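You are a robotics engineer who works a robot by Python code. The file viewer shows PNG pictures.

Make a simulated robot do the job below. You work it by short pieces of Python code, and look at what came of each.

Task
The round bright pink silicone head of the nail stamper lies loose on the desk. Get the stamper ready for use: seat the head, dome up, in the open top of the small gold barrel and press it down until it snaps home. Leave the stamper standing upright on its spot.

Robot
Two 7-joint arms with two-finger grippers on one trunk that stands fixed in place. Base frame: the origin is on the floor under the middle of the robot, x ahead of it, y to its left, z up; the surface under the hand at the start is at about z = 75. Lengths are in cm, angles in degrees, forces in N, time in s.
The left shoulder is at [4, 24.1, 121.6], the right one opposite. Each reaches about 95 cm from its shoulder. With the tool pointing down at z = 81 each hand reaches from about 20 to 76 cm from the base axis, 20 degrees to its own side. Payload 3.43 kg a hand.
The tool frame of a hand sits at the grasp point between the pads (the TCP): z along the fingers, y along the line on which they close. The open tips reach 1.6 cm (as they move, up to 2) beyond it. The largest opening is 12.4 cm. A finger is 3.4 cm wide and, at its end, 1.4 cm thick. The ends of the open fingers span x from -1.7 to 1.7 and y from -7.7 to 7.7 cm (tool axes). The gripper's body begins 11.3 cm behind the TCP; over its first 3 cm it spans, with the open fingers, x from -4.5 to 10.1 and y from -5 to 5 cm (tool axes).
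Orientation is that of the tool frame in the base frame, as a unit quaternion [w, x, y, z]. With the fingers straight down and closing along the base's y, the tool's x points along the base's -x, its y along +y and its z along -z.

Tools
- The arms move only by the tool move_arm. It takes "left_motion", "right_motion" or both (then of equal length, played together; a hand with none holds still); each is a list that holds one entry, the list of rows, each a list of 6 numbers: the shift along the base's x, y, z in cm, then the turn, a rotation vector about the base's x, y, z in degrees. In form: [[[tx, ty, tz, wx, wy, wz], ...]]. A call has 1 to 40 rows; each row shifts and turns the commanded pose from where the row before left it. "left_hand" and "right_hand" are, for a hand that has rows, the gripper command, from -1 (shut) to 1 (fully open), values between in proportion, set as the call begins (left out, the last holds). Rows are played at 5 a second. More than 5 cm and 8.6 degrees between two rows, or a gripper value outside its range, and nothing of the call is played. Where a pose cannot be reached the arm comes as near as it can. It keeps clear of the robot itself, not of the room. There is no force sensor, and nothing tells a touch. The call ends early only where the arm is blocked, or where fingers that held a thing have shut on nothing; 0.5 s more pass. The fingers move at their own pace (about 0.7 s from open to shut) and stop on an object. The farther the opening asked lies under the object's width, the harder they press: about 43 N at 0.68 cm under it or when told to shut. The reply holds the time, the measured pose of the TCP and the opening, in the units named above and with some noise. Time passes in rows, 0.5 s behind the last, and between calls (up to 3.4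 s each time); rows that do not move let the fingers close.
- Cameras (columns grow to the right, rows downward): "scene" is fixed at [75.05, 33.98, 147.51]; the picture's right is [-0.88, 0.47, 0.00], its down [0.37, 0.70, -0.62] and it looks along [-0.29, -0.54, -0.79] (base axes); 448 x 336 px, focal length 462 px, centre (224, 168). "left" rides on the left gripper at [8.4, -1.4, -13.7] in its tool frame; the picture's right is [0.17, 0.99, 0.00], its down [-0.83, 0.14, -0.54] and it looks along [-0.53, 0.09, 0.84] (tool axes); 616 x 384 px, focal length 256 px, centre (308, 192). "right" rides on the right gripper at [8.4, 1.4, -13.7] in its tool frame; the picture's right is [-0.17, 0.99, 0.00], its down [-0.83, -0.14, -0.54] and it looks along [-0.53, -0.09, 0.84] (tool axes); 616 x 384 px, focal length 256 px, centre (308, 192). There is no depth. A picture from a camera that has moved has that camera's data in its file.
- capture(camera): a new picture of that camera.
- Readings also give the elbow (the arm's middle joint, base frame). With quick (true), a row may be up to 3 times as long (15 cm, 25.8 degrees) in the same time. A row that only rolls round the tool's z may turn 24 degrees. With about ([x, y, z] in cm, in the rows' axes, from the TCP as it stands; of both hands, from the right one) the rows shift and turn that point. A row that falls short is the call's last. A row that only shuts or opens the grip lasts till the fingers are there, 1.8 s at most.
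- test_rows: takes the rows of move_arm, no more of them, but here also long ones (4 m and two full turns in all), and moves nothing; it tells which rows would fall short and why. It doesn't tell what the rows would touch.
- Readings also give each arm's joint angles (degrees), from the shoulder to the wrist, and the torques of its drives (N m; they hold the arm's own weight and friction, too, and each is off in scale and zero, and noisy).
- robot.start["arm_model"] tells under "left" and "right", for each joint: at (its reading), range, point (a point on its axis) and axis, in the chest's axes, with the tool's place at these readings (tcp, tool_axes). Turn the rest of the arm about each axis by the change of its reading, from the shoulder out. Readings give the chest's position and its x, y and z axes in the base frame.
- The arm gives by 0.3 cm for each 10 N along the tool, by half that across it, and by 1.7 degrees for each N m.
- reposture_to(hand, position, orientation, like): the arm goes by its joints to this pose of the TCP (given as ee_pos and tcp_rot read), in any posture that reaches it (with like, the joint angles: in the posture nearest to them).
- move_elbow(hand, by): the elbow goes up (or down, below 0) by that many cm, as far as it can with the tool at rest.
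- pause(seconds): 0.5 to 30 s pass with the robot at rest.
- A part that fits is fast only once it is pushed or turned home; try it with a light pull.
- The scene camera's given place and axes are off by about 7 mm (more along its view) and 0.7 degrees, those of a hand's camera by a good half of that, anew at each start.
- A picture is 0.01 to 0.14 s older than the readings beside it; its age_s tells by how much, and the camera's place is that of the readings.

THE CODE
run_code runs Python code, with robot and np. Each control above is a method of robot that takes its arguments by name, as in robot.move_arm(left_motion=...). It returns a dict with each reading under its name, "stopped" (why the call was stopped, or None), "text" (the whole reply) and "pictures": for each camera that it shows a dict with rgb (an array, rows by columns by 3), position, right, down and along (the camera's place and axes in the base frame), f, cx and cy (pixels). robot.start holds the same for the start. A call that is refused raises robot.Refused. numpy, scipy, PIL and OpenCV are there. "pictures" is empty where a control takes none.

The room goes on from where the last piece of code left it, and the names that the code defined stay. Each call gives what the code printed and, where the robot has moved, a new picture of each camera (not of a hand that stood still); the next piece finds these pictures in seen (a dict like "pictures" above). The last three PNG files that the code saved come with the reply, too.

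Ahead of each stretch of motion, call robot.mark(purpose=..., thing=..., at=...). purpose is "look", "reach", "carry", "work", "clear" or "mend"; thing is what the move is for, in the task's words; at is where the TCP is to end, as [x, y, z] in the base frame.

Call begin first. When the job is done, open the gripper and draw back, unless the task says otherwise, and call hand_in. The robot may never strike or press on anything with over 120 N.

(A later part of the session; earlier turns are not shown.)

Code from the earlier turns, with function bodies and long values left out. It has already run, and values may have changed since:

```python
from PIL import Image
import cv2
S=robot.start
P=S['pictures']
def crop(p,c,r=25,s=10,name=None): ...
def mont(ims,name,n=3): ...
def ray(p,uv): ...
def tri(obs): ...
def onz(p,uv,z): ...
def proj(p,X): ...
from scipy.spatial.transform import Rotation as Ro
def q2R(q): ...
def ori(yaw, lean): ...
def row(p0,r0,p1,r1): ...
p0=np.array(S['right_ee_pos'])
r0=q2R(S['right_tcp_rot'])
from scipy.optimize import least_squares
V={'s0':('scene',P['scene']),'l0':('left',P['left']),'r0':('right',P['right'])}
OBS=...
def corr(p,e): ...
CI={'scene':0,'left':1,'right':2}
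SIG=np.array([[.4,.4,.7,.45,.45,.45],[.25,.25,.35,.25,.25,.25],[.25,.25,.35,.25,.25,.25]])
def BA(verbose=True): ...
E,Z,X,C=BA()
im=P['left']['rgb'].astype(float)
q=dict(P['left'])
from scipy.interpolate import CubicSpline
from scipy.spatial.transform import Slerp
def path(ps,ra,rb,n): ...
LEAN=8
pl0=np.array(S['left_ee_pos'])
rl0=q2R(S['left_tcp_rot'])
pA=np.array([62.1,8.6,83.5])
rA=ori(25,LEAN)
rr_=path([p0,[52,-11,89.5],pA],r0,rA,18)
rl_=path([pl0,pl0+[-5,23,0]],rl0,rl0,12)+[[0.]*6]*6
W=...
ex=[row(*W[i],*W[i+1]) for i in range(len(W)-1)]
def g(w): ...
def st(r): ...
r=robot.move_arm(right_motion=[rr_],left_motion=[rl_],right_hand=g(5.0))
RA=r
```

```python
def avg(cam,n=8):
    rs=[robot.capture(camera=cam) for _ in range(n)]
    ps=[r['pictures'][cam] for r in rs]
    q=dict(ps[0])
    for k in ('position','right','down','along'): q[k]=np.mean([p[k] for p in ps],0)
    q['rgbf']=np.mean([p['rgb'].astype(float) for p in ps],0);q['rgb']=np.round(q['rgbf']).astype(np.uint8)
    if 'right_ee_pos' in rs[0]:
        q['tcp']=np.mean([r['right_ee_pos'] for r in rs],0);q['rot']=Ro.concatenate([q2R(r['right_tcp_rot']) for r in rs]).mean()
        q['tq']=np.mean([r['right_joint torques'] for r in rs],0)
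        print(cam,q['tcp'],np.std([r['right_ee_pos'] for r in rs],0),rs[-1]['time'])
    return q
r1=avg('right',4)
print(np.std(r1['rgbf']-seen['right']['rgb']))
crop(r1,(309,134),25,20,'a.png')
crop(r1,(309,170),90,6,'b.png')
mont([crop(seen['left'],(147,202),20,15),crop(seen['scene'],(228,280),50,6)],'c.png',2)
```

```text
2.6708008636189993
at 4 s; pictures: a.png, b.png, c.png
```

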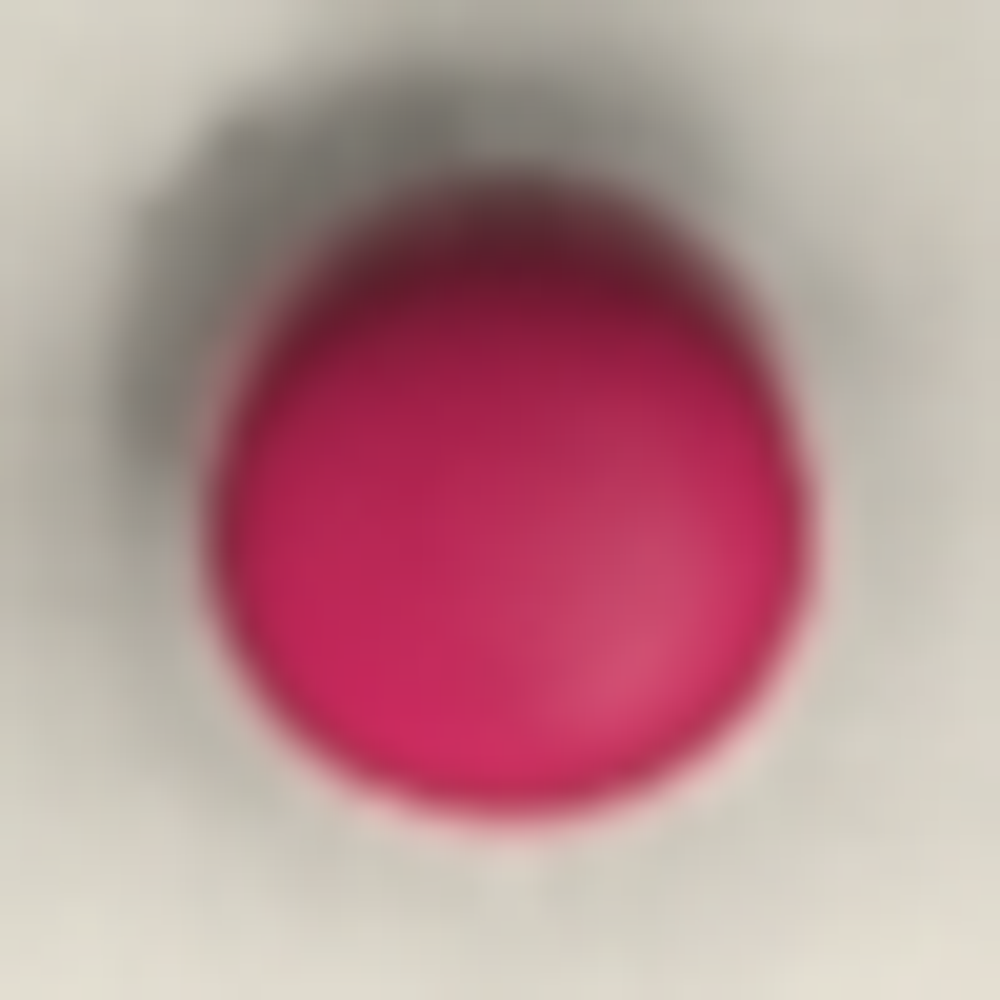

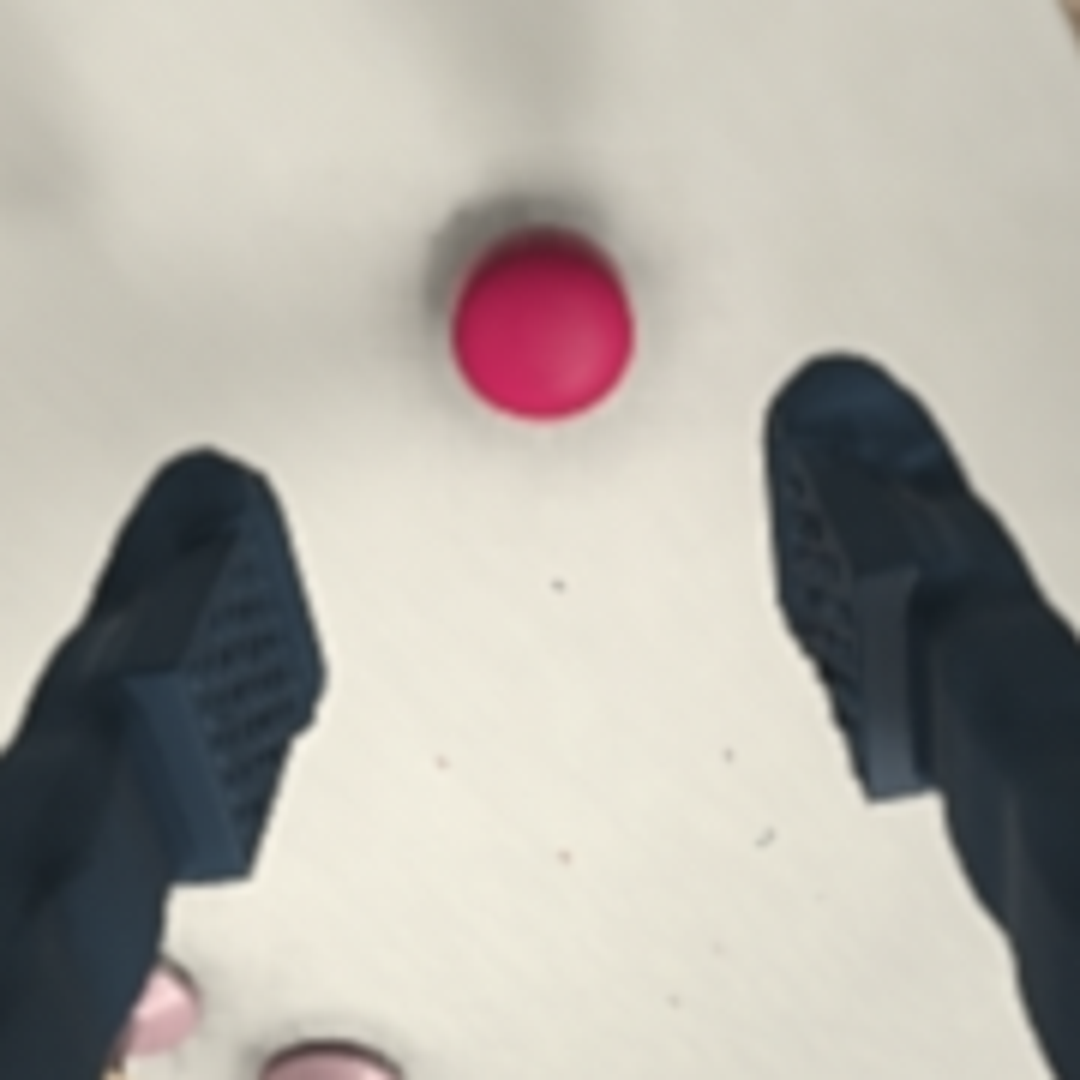

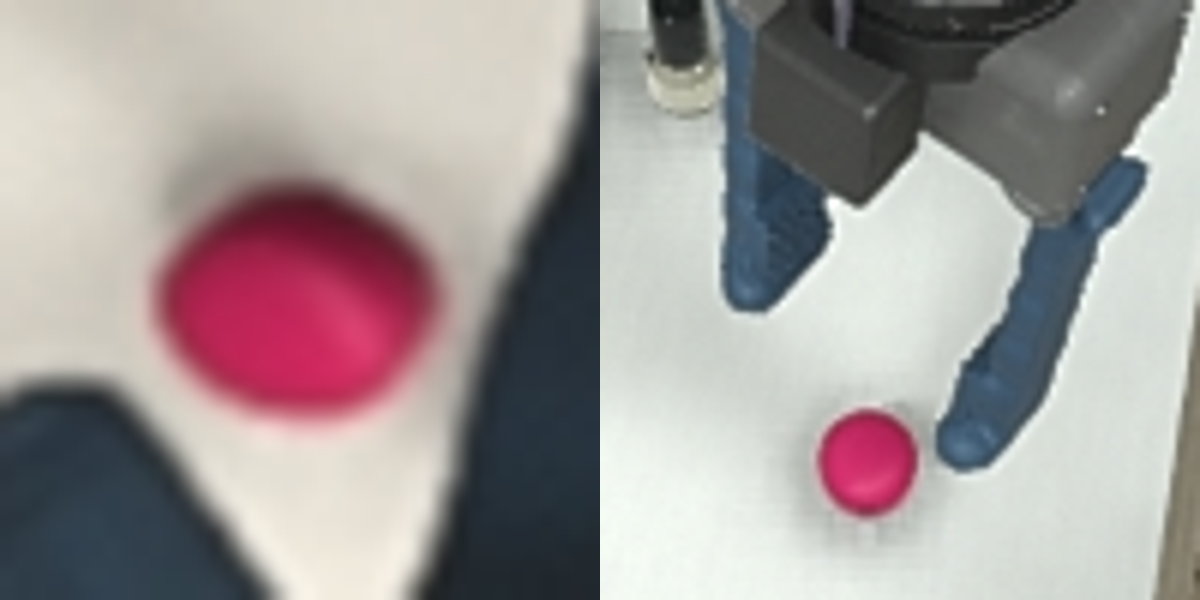

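```python
l1=avg('left',4);s1=avg('scene',4)
V['r1']=('right',r1);V['l1']=('left',l1)
from scipy import ndimage as ni
def speck(p,uv):
    im=p['rgb'].astype(float).mean(2);d=ni.gaussian_filter(im,3)-ni.gaussian_filter(im,.8)
    xs=np.arange(-1.5,1.5,.05);U,W=np.meshgrid(uv[0]+xs,uv[1]+xs)
    v=ni.map_coordinates(d,[W-.5,U-.5],order=3);i=np.unravel_index(v.argmax(),v.shape)
    return (round(float(U[i]),2),round(float(W[i]),2))
sp=dict(d1=dict(r1=(312,177.5),l0=(296.3,207.3),r0=(588,179.7),s0=(199.7,332.7)),d2=dict(r1=(292.7,207.2),l0=(290.7,227.3),r0=(573.3,204)),d3=dict(r1=(313.2,222.7),l0=(306,236.3),r0=(589.7,209.7)),d4=dict(r1=(340.3,205.7),l0=(319.3,222.3)),d5=dict(r1=(346.8,219.5),l0=(327,230.7)))
for n,d in sp.items(): OBS[n]={v:speck(V[v][1],uv) for v,uv in d.items()};print(n,OBS[n])
OBS['H'].update(r1=(309.5,134.2),l1=(146.9,202.0))
E,Z,X,C=BA()
mont([crop(l1,(75,139),15,10),crop(l1,(27,140),15,10),crop(l1,(15,238),15,10),crop(r1,(42,165),25,6),crop(P['right'],(501,223),15,10),crop(P['scene'],(165,213),15,10)],'a.png')
```

```text
d1 {'r1': (312.15, 177.6), 'l0': (296.65, 207.45), 'r0': (588.0, 179.6), 's0': (199.6, 332.8)}
d2 {'r1': (292.65, 207.15), 'l0': (290.35, 227.45), 'r0': (573.0, 204.1)}
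d3 {'r1': (313.15, 222.8), 'l0': (306.2, 236.5), 'r0': (589.85, 209.7)}
d4 {'r1': (340.5, 205.85), 'l0': (319.55, 222.4)}
d5 {'r1': (346.95, 219.65), 'l0': (326.85, 230.75)}
cost 13.972605830248183 53
[[-0.147 -0.161 -0.141 -0.16  -0.572 -0.127]
 [ 0.187 -0.342 -0.05   0.321 -0.044  0.169]
 [-0.202  0.21   0.213 -0.036 -0.072 -0.222]]
[[0.284 0.302 0.319 0.189 0.174 0.167]
 [0.166 0.179 0.199 0.17  0.164 0.14 ]
 [0.163 0.176 0.208 0.172 0.149 0.132]]
z [75.211 75.481] [0.242 0.243]
c2 [52.626  1.24  75.211] [0.195 0.16  0.242] {'s0': (0.2, -0.1), 'l0': (0.1, -0.3), 'r0': (-0.0, 0.4)}
c3 [ 36.164 -21.589  75.213] [0.18  0.167 0.243] {'s0': (0.2, 0.3), 'r0': (-0.1, 0.0)}
c4 [ 58.995 -38.088  75.208] [0.245 0.235 0.243] {'s0': (0.2, -0.2), 'r0': (0.1, 0.2)}
c1 [ 75.428 -15.159  75.217] [0.278 0.207 0.243] {'s0': (-0.3, 0.2), 'r0': (-0.1, -0.5)}
m1 [ 70.684 -18.249  75.482] [0.262 0.201 0.243] {'s0': (0.1, 0.2), 'l0': (-0.1, 0.0), 'r0': (-0.1, 0.0)}
m2 [53.281 -5.806 75.487] [0.199 0.162 0.242] {'s0': (-0.4, -0.4), 'l0': (0.4, 0.2), 'r0': (-0.1, -0.5)}
m3 [ 43.497 -18.966  75.477] [0.186 0.167 0.243] {'s0': (-0.2, 0.2), 'l0': (-0.2, 0.2), 'r0': (0.1, -0.3)}
m4 [ 60.837 -31.664  75.477] [0.242 0.217 0.245] {'s0': (0.1, 0.1), 'l0': (-0.1, -0.2), 'r0': (0.1, 0.4)}
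H [62.902  9.016 75.852] [0.219 0.174 0.249] {'s0': (0.3, 0.1), 'l0': (-0.0, -0.1), 'r0': (-0.1, -0.0), 'r1': (-0.1, 0.1), 'l1': (-0.1, 0.2)}
B [ 72.778 -23.033  77.884] [0.269 0.212 0.246] {'s0': (-0.2, -0.1), 'l0': (-0.0, -0.1), 'r0': (0.2, -0.1)}
d1 [67.877 10.741 75.207] [0.24  0.178 0.243] {'r1': (-0.0, 0.1), 'l0': (-0.1, -0.1), 'r0': (0.1, 0.2), 's0': (0.2, -0.1)}
d2 [72.437  9.79  75.21 ] [0.268 0.185 0.243] {'r1': (0.0, -0.1), 'l0': (-0.1, 0.1), 'r0': (0.1, 0.1)}
d3 [74.376 12.782 75.211] [0.28  0.192 0.243] {'r1': (0.0, 0.1), 'l0': (-0.1, -0.1), 'r0': (-0.0, -0.1)}
d4 [70.883 14.96  75.211] [0.263 0.193 0.243] {'r1': (-0.0, 0.1), 'l0': (0.0, -0.1)}
d5 [72.787 16.483 75.212] [0.276 0.199 0.243] {'r1': (-0.1, -0.1), 'l0': (0.1, 0.1)}
at 4 s; pictures: a.png
```

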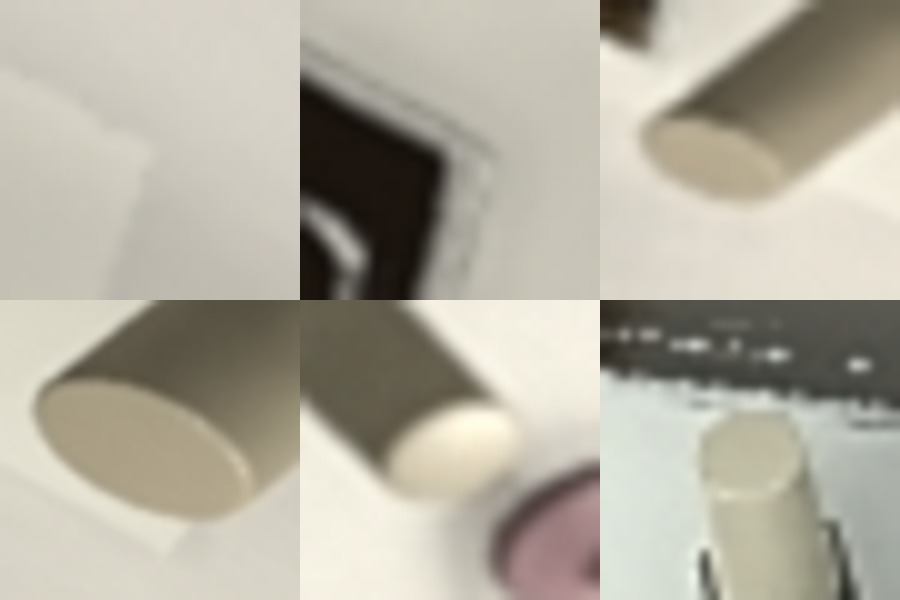

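```python
OBS['c2']['l1']=(75.6,138.8);OBS['m2']['l1']=(26.9,139.2);OBS['c1']['r1']=(45.3,182.8)
OBS['T']=dict(l1=(11.5,239.1),r1=(41.4,164.9),r0=(501.5,223.1),s0=(165.0,213.5))
E,Z,X,C=BA(False);print(E,Z,X['H'],X['B'],X['T'])
from scipy.spatial import ConvexHull
def edge(ch,c,rmin,rmax,angs=np.arange(0,360,6),sig=.5):
    im=ni.gaussian_filter(ch.astype(float),sig);rs=np.arange(rmin,rmax,.05);out=[]
    for a in np.radians(angs):
        v=ni.map_coordinates(im,[c[1]+rs*np.sin(a)-.5,c[0]+rs*np.cos(a)-.5],order=3)
        i=np.gradient(v).argmax();out.append((c[0]+rs[i]*np.cos(a),c[1]+rs[i]*np.sin(a)))
    return np.array(out)
th=np.linspace(0,2*np.pi,72,endpoint=False)
def rev(c,prof): return np.concatenate([np.stack([c[0]+r*np.cos(th),c[1]+r*np.sin(th),c[2]+z+0*th],1) for r,z in prof])
def sdist(uv,e):
    eq=ConvexHull(uv).equations;return (e@eq[:,:2].T+eq[:,2]).max(1)
EH={v:edge(C[v]['rgb'][...,1],uv,4,19) for v,uv in OBS['H'].items()}
EH['l1']=edge(C['l1']['rgb'][...,1],OBS['H']['l1'],4,12)
def hprof(R,Rb,h,d,kind):
    a=np.linspace(0,np.pi/2,10)
    top=[(R*np.cos(t),h+d*np.sin(t)) for t in a] if kind==0 else [(R*u,h+d*(1-u*u)) for u in np.linspace(1,0,10)]
    return [(Rb,0)]+top
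for kind in (0,1):
    def f(x): return np.concatenate([sdist(proj(C[v],rev([x[0],x[1],Z[0]],hprof(*x[2:6],kind))),e) for v,e in EH.items()])
    s=least_squares(f,[62.9,9,1.25,1.2,1,.5],loss='soft_l1',f_scale=.3);print(kind,s.x,np.std(s.fun))
    if kind==0: hx=s.x
def over(p,c,r,s,curves=(),dots=()):
    im=np.array(crop(p,c,r,s));o=np.array([int(c[0]-r),int(c[1]-r)])
    for cu in curves: cv2.polylines(im,[np.round((cu-o)*s).astype(np.int32)],True,(0,255,0),1)
    for d in dots:
        for q in d: cv2.circle(im,tuple(np.round((q-o)*s).astype(int).tolist()),2,(0,0,255),-1)
    return Image.fromarray(im)
def hull(uv): return uv[ConvexHull(uv).vertices]
mont([over(C[v],OBS['H'][v],20,12,[hull(proj(C[v],rev([hx[0],hx[1],Z[0]],hprof(*hx[2:6],0))))],[EH[v]]) for v in EH],'a.png')
cb=dict(s0=(99.5,184),l0=(99,224.5),r0=(375.8,248.5))
EB={v:edge(C[v]['rgb'][...,2],uv,6,16) for v,uv in cb.items()}
def f(x): return np.concatenate([sdist(proj(C[v],rev([x[0],x[1],Z[0]],[(x[2],0),(x[2],x[3])])),e) for v,e in EB.items()])
s=least_squares(f,[72.8,-23,1.35,2.7],loss='soft_l1',f_scale=.3);print(s.x,np.std(s.fun));bx=s.x
mont([over(C[v],cb[v],20,14,[proj(C[v],rev([bx[0],bx[1],Z[0]],[q])) for q in [(bx[2],0),(bx[2],bx[3]),(bx[2]-.05,bx[3]-.8)]],[EB[v]]) for v in EB]+[crop(C[v],cb[v],20,14) for v in EB],'b.png')
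```

```text
[[-0.116 -0.192 -0.079 -0.188 -0.595 -0.146]
 [ 0.154 -0.345 -0.004  0.324 -0.047  0.151]
 [-0.263  0.25   0.295  0.048  0.04  -0.2  ]] [75.227 75.426] [62.898  9.009 75.881] [ 72.774 -23.026  77.846] [65.278 -6.877 83.256]
0 [62.924  9.019  1.298  1.189  0.967  0.608] 0.20259399332905528
1 [62.92   9.02   1.282  1.191  1.099  0.5  ] 0.22526106491910478
[ 72.771 -22.991   1.369   2.636] 0.6095829858306987
at 4 s; pictures: a.png, b.png
```

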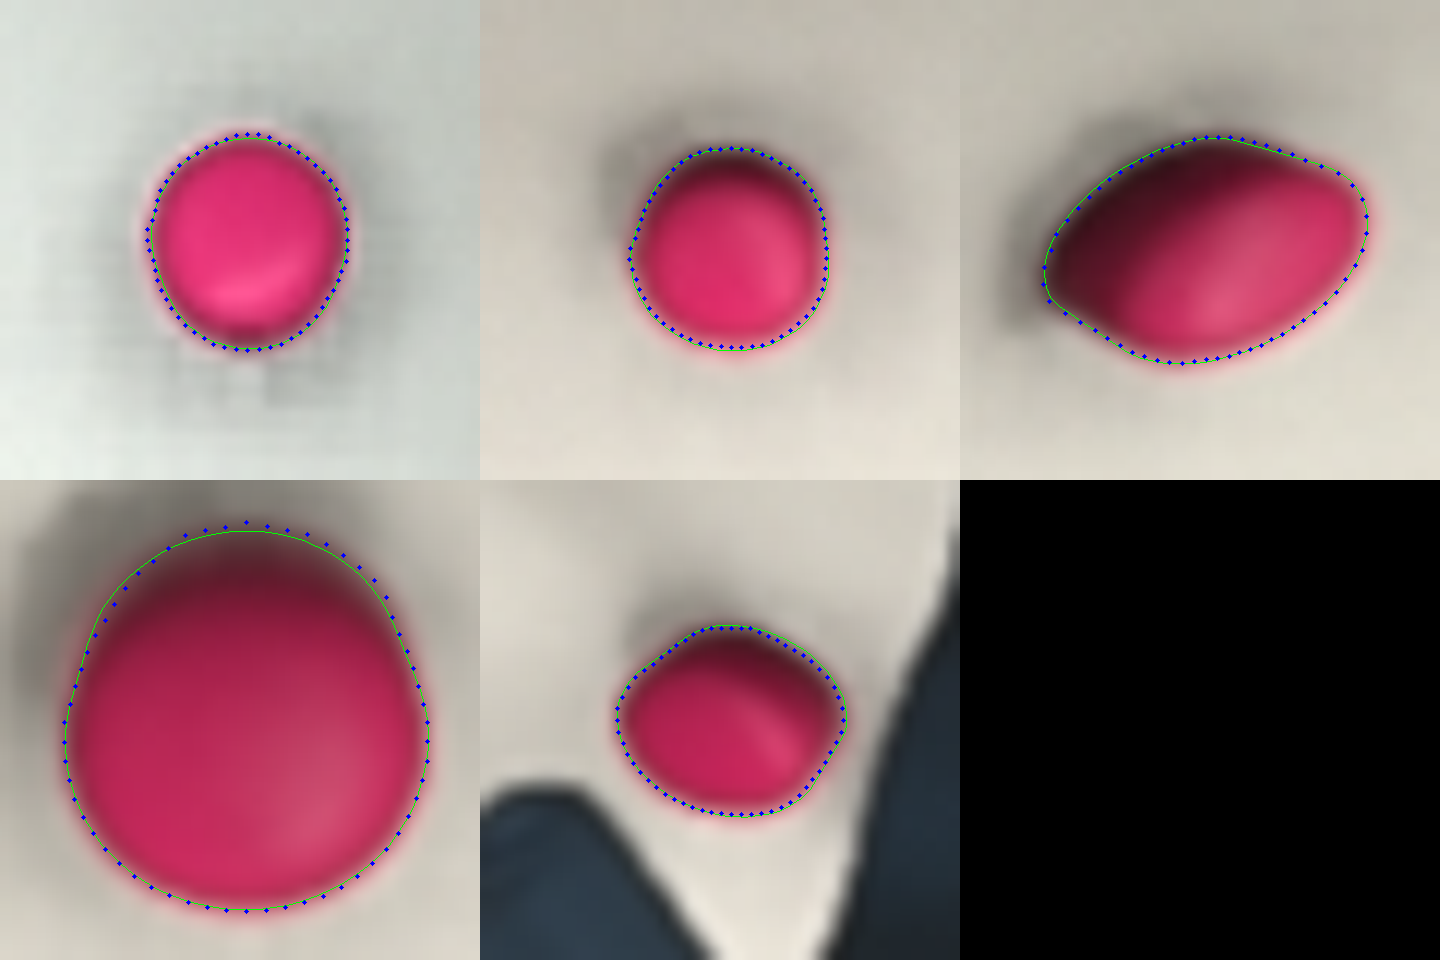

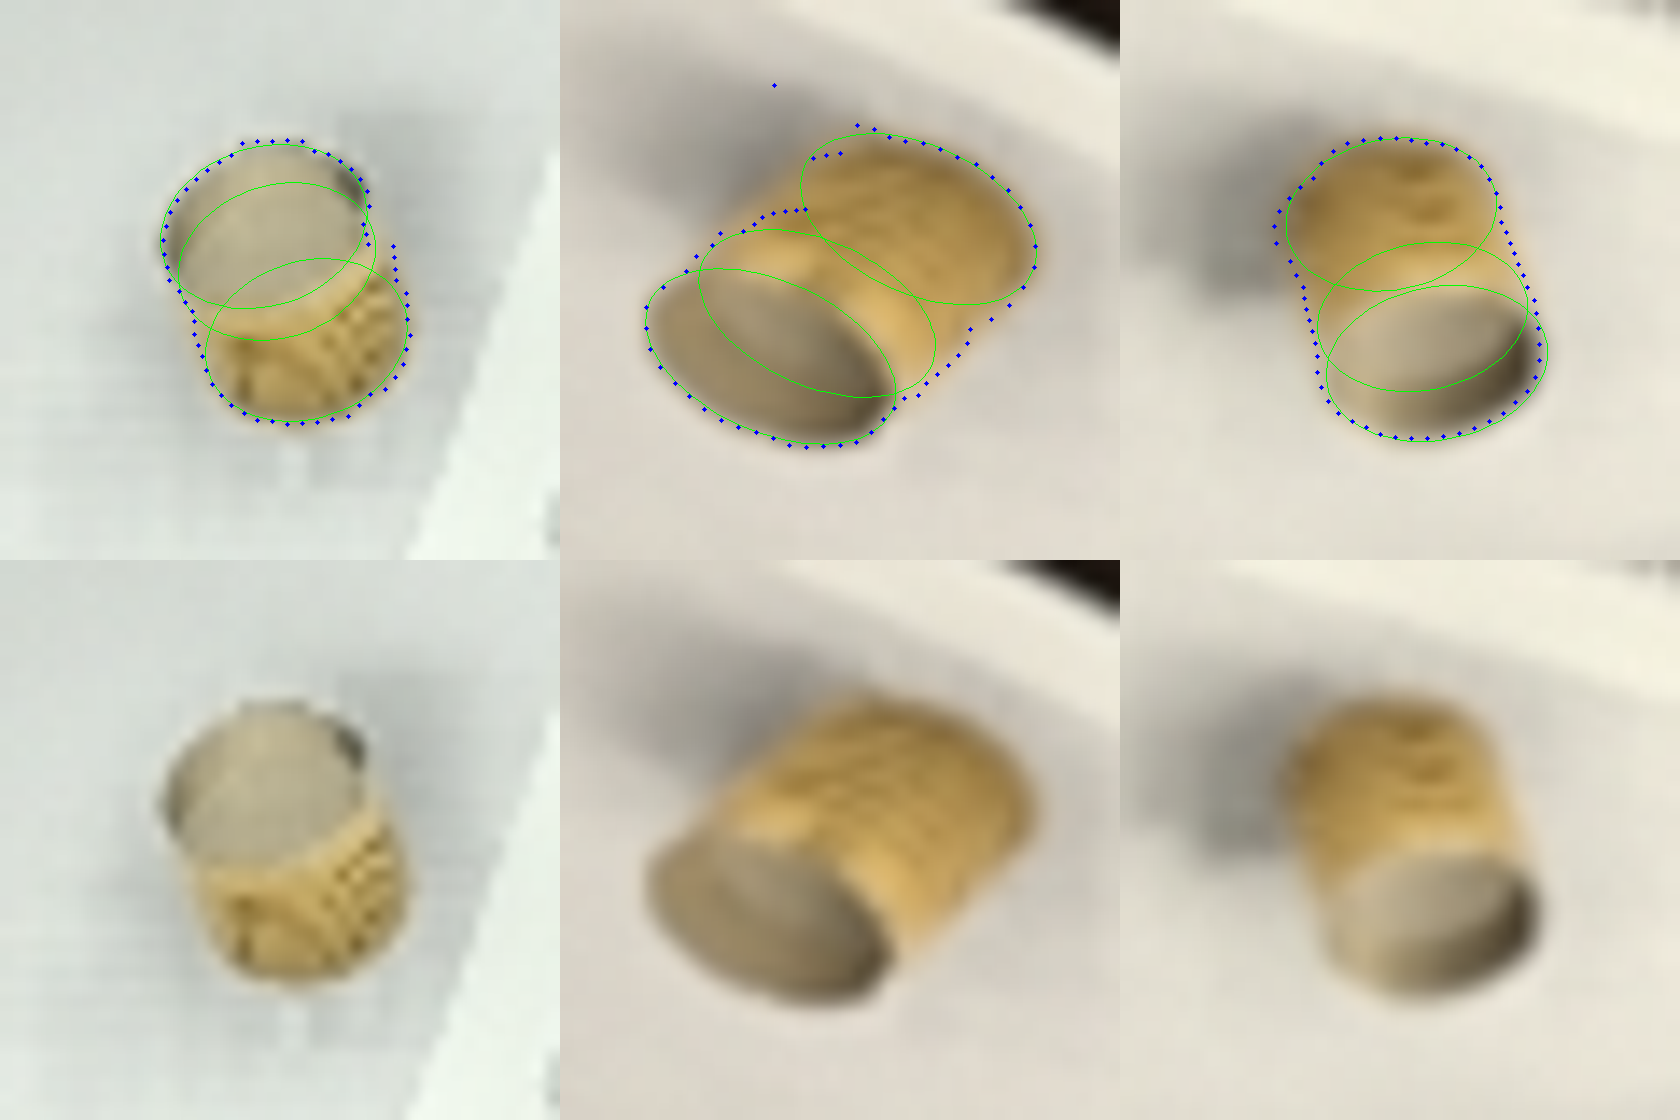

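```python
def toolcam(p,pos,rot):
    q=dict(p);Ri=rot.inv();q['position']=Ri.apply(p['position']-pos)
    for k in ('right','down','along'): q[k]=Ri.apply(p[k])
    return q
print(r1['position'],RA['pictures']['right']['position'],seen['right']['position'])
T0=toolcam(P['right'],p0,r0);T1=toolcam(RA['pictures']['right'],np.array(RA['right_ee_pos']),q2R(RA['right_tcp_rot']))
print([ (T0[k],T1[k]) for k in ('position','right','down','along')])
def onx(p,uv,x): o,d=ray(p,uv);return o+d*(x-o[0])/d[0]
for nm,Tc in (('nom',T1),('cor',corr(T1,E[2]))):
    print(nm)
    for n,x,a,b_ in [('near top',1.7,(248.7,192),(361.5,176.7)),('near bot',1.7,(261.5,164.2),(349,153.3)),('far top',-1.7,(260.7,225.8),(364,213.3)),('far bot',-1.7,(273.2,193.3),(349,180.8)),('end',1.7,(253.2,154.7),(358.7,138.3))]:
        print(n,onx(Tc,a,x),onx(Tc,b_,x))
def br(p,gm=.5): q=dict(p);q['rgb']=(255*(p['rgb']/255.)**gm).astype(np.uint8);return q
mont([crop(br(r1),(250,190),45,8),crop(br(r1),(365,175),45,8),crop(br(P['right']),(197,200),45,8),crop(br(P['right']),(425,170),45,8)],'a.png',2)
mont([crop(br(l1),(115,228),40,9),crop(br(s1),(232,280),40,9),crop(br(P['scene']),(340,245),40,9),crop(br(P['scene']),(215,40),40,9)],'b.png',2)
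```

```text
Traceback (most recent call last):
  File "code12", line 6, in <module>
    print(r1['position'],RA['pictures']['right']['position'],seen['right']['position'])
                         ~~~~~~~~~~~~~~^^^^^^^^^
KeyError: 'right'
at 4 s; pictures: none, as the robot has not moved
```

```python
print(RA['pictures'].keys(),robot.capture(camera='right').keys())
print([robot.capture(camera='right')['pictures']['right']['position'] for _ in range(3)])
T0=toolcam(P['right'],p0,r0);T1=toolcam(r1,np.array(RA['right_ee_pos']),q2R(RA['right_tcp_rot']))
print([ (T0[k],T1[k]) for k in ('position','right','down','along')])
def onx(p,uv,x): o,d=ray(p,uv);return o+d*(x-o[0])/d[0]
for nm,Tc in (('nom',T1),('cor',corr(T1,E[2]))):
    print(nm)
    for n,x,a,b_ in [('near top',1.7,(248.7,192),(361.5,176.7)),('near bot',1.7,(261.5,164.2),(349,153.3)),('far top',-1.7,(260.7,225.8),(364,213.3)),('far bot',-1.7,(273.2,193.3),(349,180.8)),('end',1.7,(253.2,154.7),(358.7,138.3))]:
        print(n,onx(Tc,a,x),onx(Tc,b_,x))
def br(p,gm=.5): q=dict(p);q['rgb']=(255*(p['rgb']/255.)**gm).astype(np.uint8);return q
mont([crop(br(r1),(250,190),45,8),crop(br(r1),(365,175),45,8),crop(br(P['right']),(197,200),45,8),crop(br(P['right']),(425,170),45,8)],'a.png',2)
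mont([crop(br(l1),(115,228),40,9),crop(br(s1),(232,280),40,9),crop(br(P['scene']),(340,245),40,9),crop(br(P['scene']),(215,40),40,9)],'b.png',2)
```

```text
dict_keys([]) dict_keys(['stopped', 'text', 'taken', 'pictures'])
[array([52.36,  5.78, 96.08]), array([52.36,  5.78, 96.08]), array([52.36,  5.78, 96.08])]
[(array([  8.383,   1.428, -13.806]), array([  8.307,   1.555, -13.798])), (array([-0.165,  0.986,  0.002]), array([-0.166,  0.986,  0.003])), (array([-0.831, -0.138, -0.54 ]), array([-0.831, -0.138, -0.539])), (array([-0.532, -0.091,  0.842]), array([-0.531, -0.091,  0.842]))]
nom
near top [ 1.7   -2.733 -2.508] [ 1.7    3.129 -2.59 ]
near bot [ 1.7   -2.554  0.688] [1.7   2.892 0.341]
far top [-1.7   -3.231 -1.154] [-1.7    3.329 -1.245]
far bot [-1.7   -2.857  2.585] [-1.7    2.949  2.839]
end [ 1.7   -3.425  2.439] [1.7   3.809 2.417]
cor
near top [ 1.7   -2.836 -2.946] [ 1.7    2.744 -2.987]
near bot [ 1.7   -2.671  0.102] [ 1.7    2.515 -0.187]
far top [-1.7   -3.379 -1.445] [-1.7    2.972 -1.5  ]
far bot [-1.7   -3.024  2.181] [-1.7    2.599  2.464]
end [ 1.7   -3.501  1.765] [1.7   3.389 1.807]
at 4 s; pictures: a.png, b.png
```

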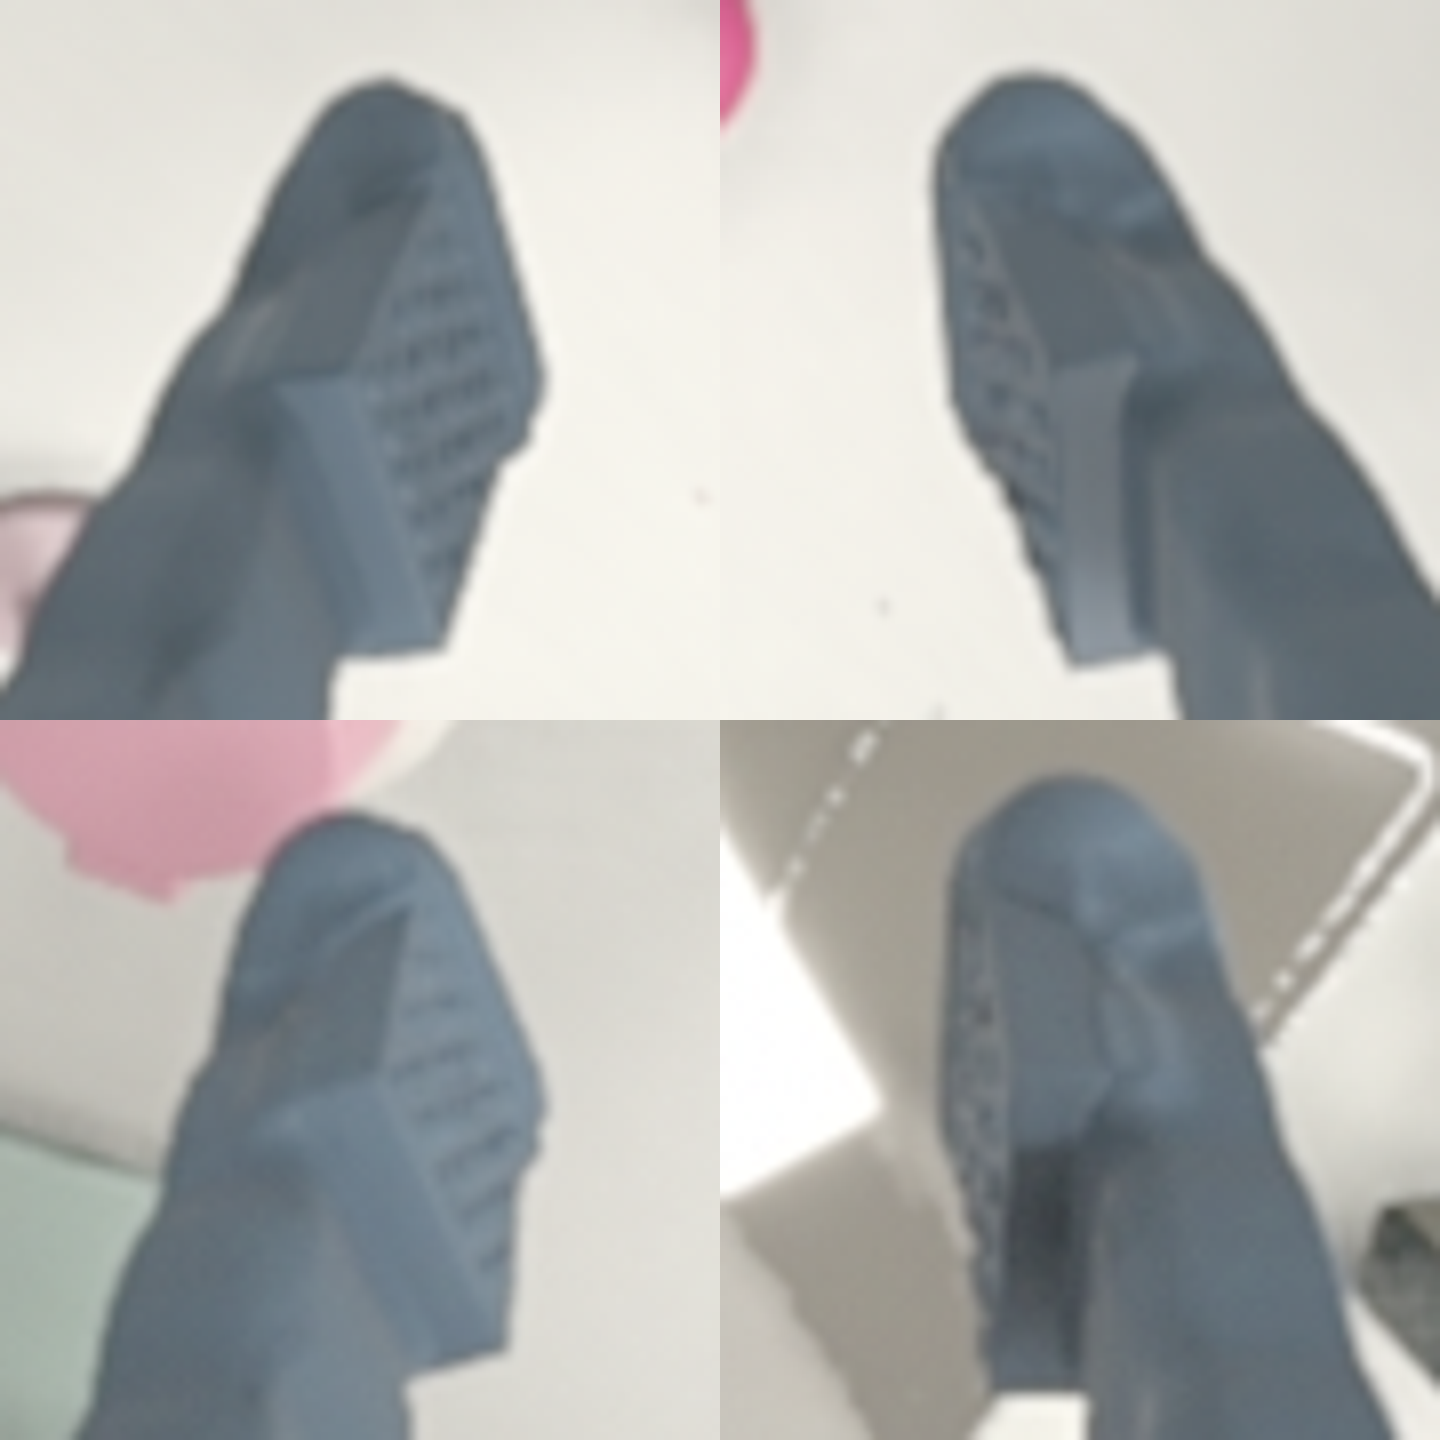

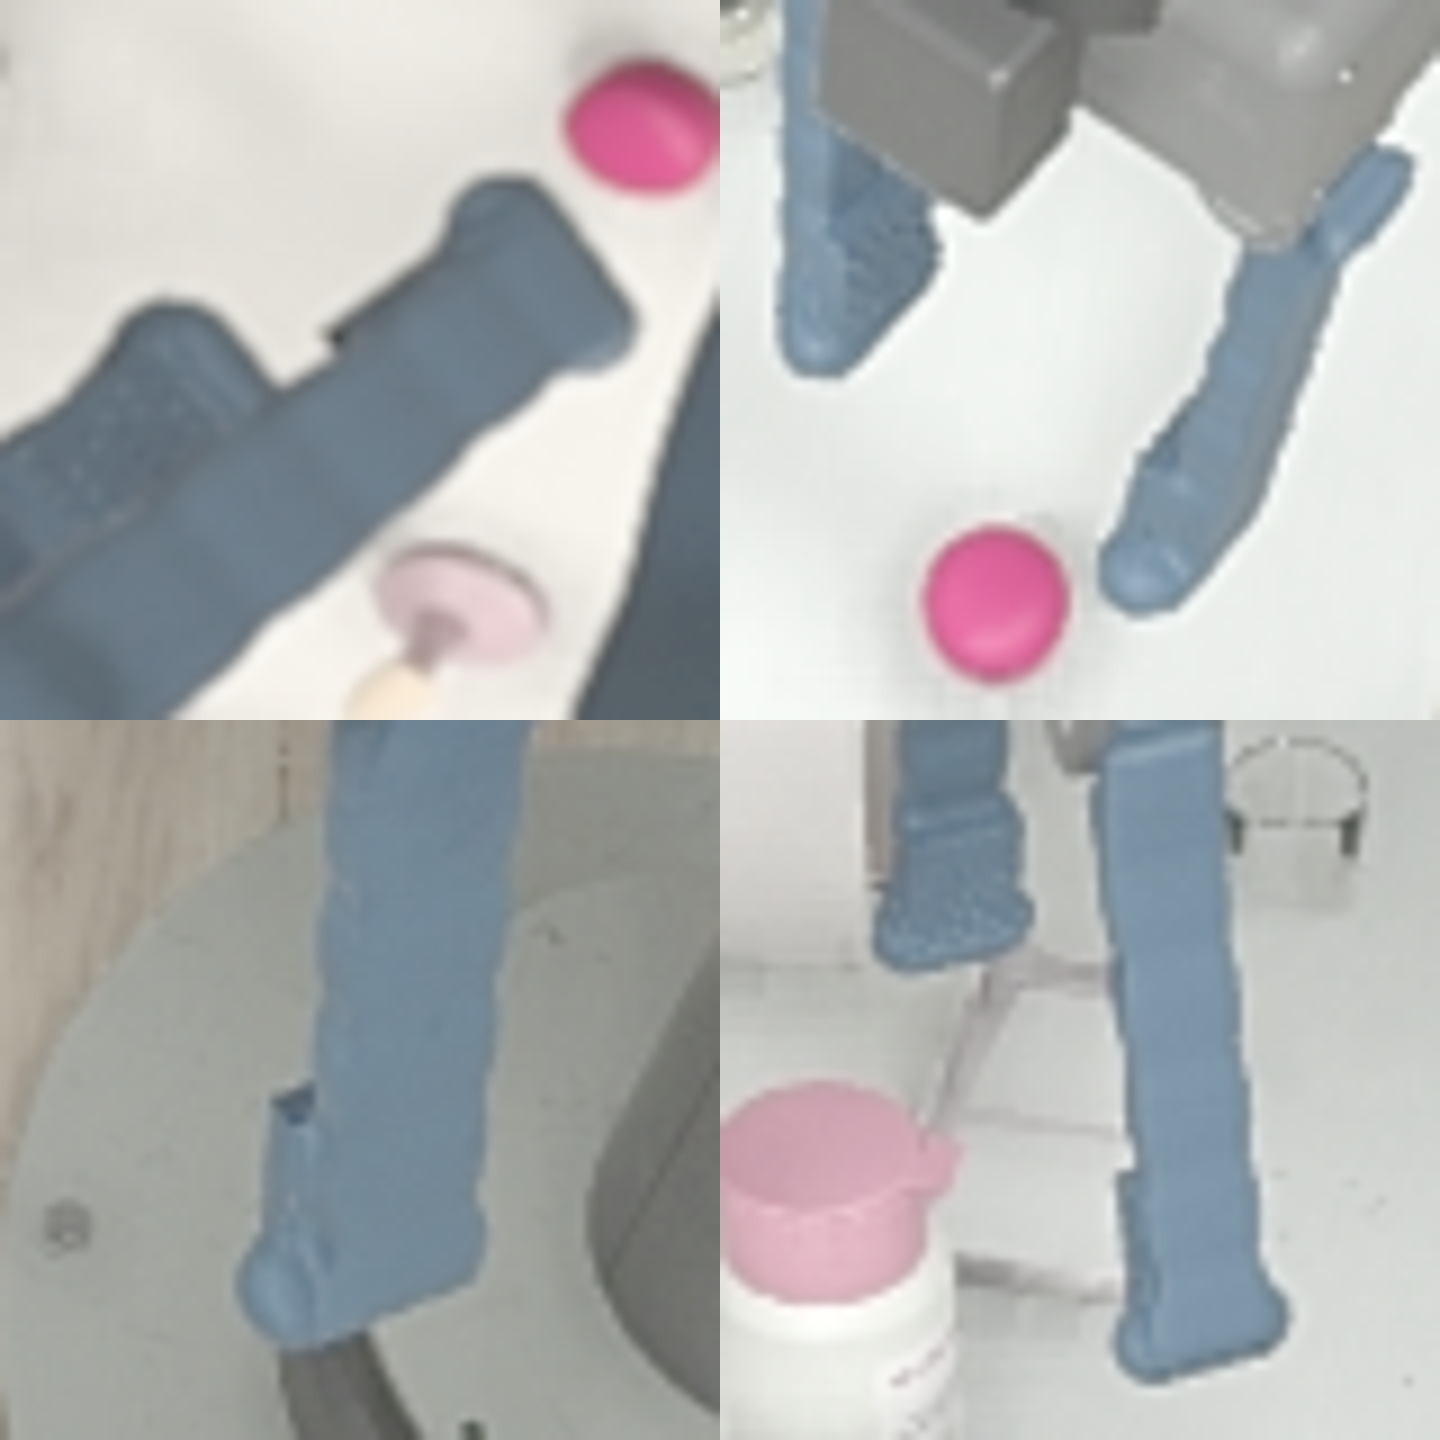

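```python
An=np.array([[-0.166,0.986,0.0],[-0.831,-0.140,-0.539],[-0.531,-0.090,0.842]]).T
u,_,vt=np.linalg.svd(An);An=u@vt
def tcp_of(p):
    A=np.stack([p['right'],p['down'],p['along']],1);R=Ro.from_matrix(A@An.T)
    return p['position']-R.apply([8.4,1.4,-13.7]),R
t1,R1=tcp_of(r1);print(t1,(R1*rA.inv()).as_rotvec(degrees=True),tcp_of(P['right'])[0])
C['s1']=corr(s1,E[0])
lum=lambda p:p['rgb'].astype(float).mean(2)
FE=[('r1',-1,edge(lum(r1),(252,166),5,17,np.arange(-170,-15,8))),
    ('r1',1,edge(lum(r1),(360,151),5,18,np.arange(-180,-30,8))),
    ('r1',-1,edge(lum(r1),(263,193),5,15,np.arange(-40,30,8))),
    ('l1',1,edge(lum(l1),(131,213),3,9,np.arange(-170,-30,10))),
    ('l1',1,edge(lum(l1),(140.5,224),3,9,np.arange(-40,90,10))),
    ('l1',-1,edge(lum(l1),(94,227),3,9,np.arange(-140,-40,10))),
    ('s1',1,edge(lum(s1),(239,303),3,8,np.arange(40,200,10))),
    ('s1',-1,edge(lum(s1),(203.5,277),3,8,np.arange(40,190,10))),
    ('s1',-1,edge(lum(s1),(212,268),3,8,np.arange(-10,50,10)))]
k=np.arange(600)+.5;SP=np.stack([np.sqrt(1-(1-2*k/600)**2)*np.cos(2.39996*k),np.sqrt(1-(1-2*k/600)**2)*np.sin(2.39996*k),1-2*k/600],1)
def caps(x,sg,t,R): return t+R.apply(np.concatenate([SP*x[4]+[x[0]+e*x[5],x[1]+sg*x[3],x[2]] for e in (-1,1)]))
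f=lambda x:np.concatenate([sdist(proj(C[v],caps(x,sg,t1,R1)),e) for v,sg,e in FE])
s=least_squares(f,[0,0,1.3,3.2,.7,1.0],loss='soft_l1',f_scale=.4);fx=s.x;print(fx,np.std(s.fun))
mont([over(br(C[v]),e.mean(0),22,10,[hull(proj(C[v],caps(fx,sg,t1,R1)))],[e]) for v,sg,e in FE],'a.png')
```

```text
[62.242  8.827 83.7  ] [-0.13  -0.14   0.132] [ 45.396 -27.937  96.254]
[ 0.275 -0.233  0.975  3.321  0.758  1.011] 0.2601881548708867
at 4 s; pictures: a.png
```

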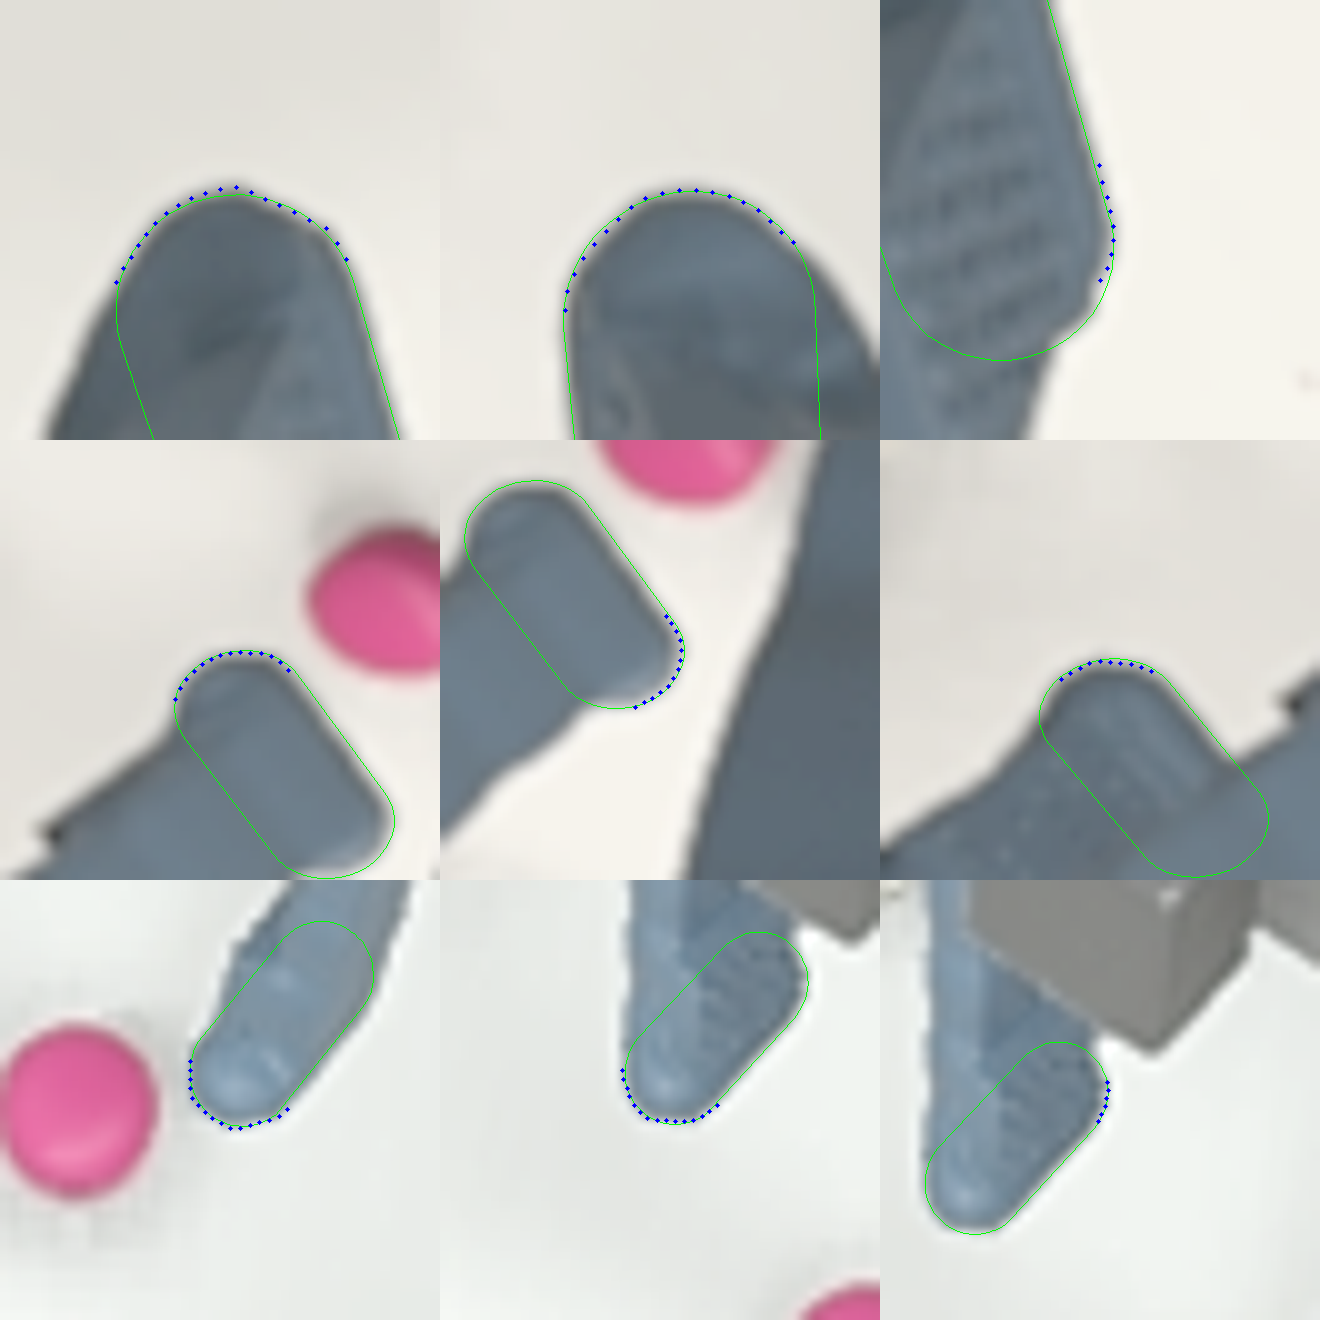

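```python
V['s1']=('scene',s1)
FING=[('r1',FE)]
def BA2(verbose=True):
    names=list(OBS);vn=list(V);nf=len(FING)
    X0=np.array([tri([(V[v][1],uv) for v,uv in OBS[n].items()])[0] for n in names])
    a=20+3*len(names);b_=a+6*len(vn)
    def un(x): return x[:18].reshape(3,6),x[18:20],x[20:a].reshape(-1,3),x[a:b_].reshape(-1,6),x[b_:]
    def cams(E,D): return {v:corr(V[v][1],E[CI[V[v][0]]]+(D[i] if V[v][0]!='scene' else 0)) for i,v in enumerate(vn)}
    def f(x):
        E,z,X,D,F=un(x);C=cams(E,D)
        r=[(E/SIG).ravel(),(D/np.array([.07,.07,.07,.12,.12,.12])).ravel(),[(z[0]-75)/.4]]
        for n,Xn in zip(names,X):
            for v,uv in OBS[n].items(): r.append((proj(C[v],Xn)[0]-uv)/(.8 if n in 'HT' else .25 if n[0]=='d' else .4))
            if n[0] in 'cd': r.append([(Xn[2]-z[0])/.02])
            if n[0]=='m': r.append([(Xn[2]-z[1])/.03])
        r.append([(F[0]+F[2]-2.0)/.07])
        for j,(rv,fe) in enumerate(FING):
            t,R=tcp_of(corr(V[rv][1],D[vn.index(rv)]))
            for v,sg,e in fe: r.append(sdist(proj(C[v],caps([0,0,F[2+2*j],F[3+2*j],F[0],F[1]],sg,t,R)),e)/.7)
        return np.concatenate(r)
    s=least_squares(f,np.concatenate([np.zeros(18),[75,75.3],X0.ravel(),np.zeros(6*len(vn)),[.75,1]+[1.25,3.3]*nf]),max_nfev=12)
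    sd=np.sqrt(np.diag(np.linalg.inv(s.jac.T@s.jac)))
    E,z,X,D,F=un(s.x);sE,sz,sX,_,_=un(sd);C=cams(E,D)
    TT={v:tcp_of(corr(V[v][1],D[i])) for i,v in enumerate(vn) if V[v][0]=='right'}
    print('cost',s.cost);print(E,sE,sep='\n');print('z',z,sz,'F',F);print({v:t[0] for v,t in TT.items()})
    return E,z,dict(zip(names,X)),C,TT,F
E,Z,X,C,TT,F=BA2()
def f(x): return np.concatenate([sdist(proj(C[v],rev([x[0],x[1],Z[0]],hprof(*x[2:6],0))),e) for v,e in EH.items()])
hx=least_squares(f,hx,loss='soft_l1',f_scale=.3).x;print(hx,X['B'],X['T'])
```

```text
cost 28.450869071221277
[[-0.071  0.04  -0.208 -0.293 -0.684 -0.252]
 [ 0.39  -0.303  0.235  0.295  0.026  0.039]
 [-0.021  0.364  0.596  0.091  0.156 -0.257]]
[[0.205 0.244 0.242 0.161 0.145 0.137]
 [0.12  0.131 0.137 0.158 0.138 0.126]
 [0.035 0.061 0.092 0.149 0.114 0.095]]
z [75.022 75.209] [0.107 0.11 ] F [0.765 0.986 1.213 3.331]
{'r0': array([ 45.367, -27.927,  96.264]), 'r1': array([62.274,  8.784, 83.701])}
[63.131  9.328  1.301  1.185  0.995  0.55 ] [ 73.057 -22.733  77.633] [65.531 -6.596 83.058]
at 4 s; pictures: none, as the robot has not moved
```

```python
LEAN=6
rG=ori(25,LEAN)
pG=np.array([hx[0],hx[1],Z[0]+1.02])-rG.apply([0.1,0,1.2])
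cur=np.array([62.26,8.75,83.67])
print(pG)
rows=path([cur,pG],rA,rG,8)
r=robot.move_arm(right_motion=[rows],right_hand=g(4.0));st(r)
r2=avg('right',4);l2=avg('left',4);s2=avg('scene',4)
print(tcp_of(r2)[0])
mont([crop(br(r2,.7),(308,175),70,5),crop(br(l2,.7),(140,205),35,10),crop(br(s2,.7),(222,300),35,10)],'a.png')
```

```text
[63.107  9.317 77.246]
None 6.3 [62.86, 9.23, 77.19] [0.052, -0.217, 0.975, 0.011] 4.01 [62.8, -11.7, -67.9, 38.1, 78.6, -94.6, 50.0] [24.24, -5.45, 3.84, 3.77, 0.13, 0.16, 0.17] [35.9, -14.1, 106.43]
[62.911  9.338 77.229]
at 6 s; pictures: scene, right
```

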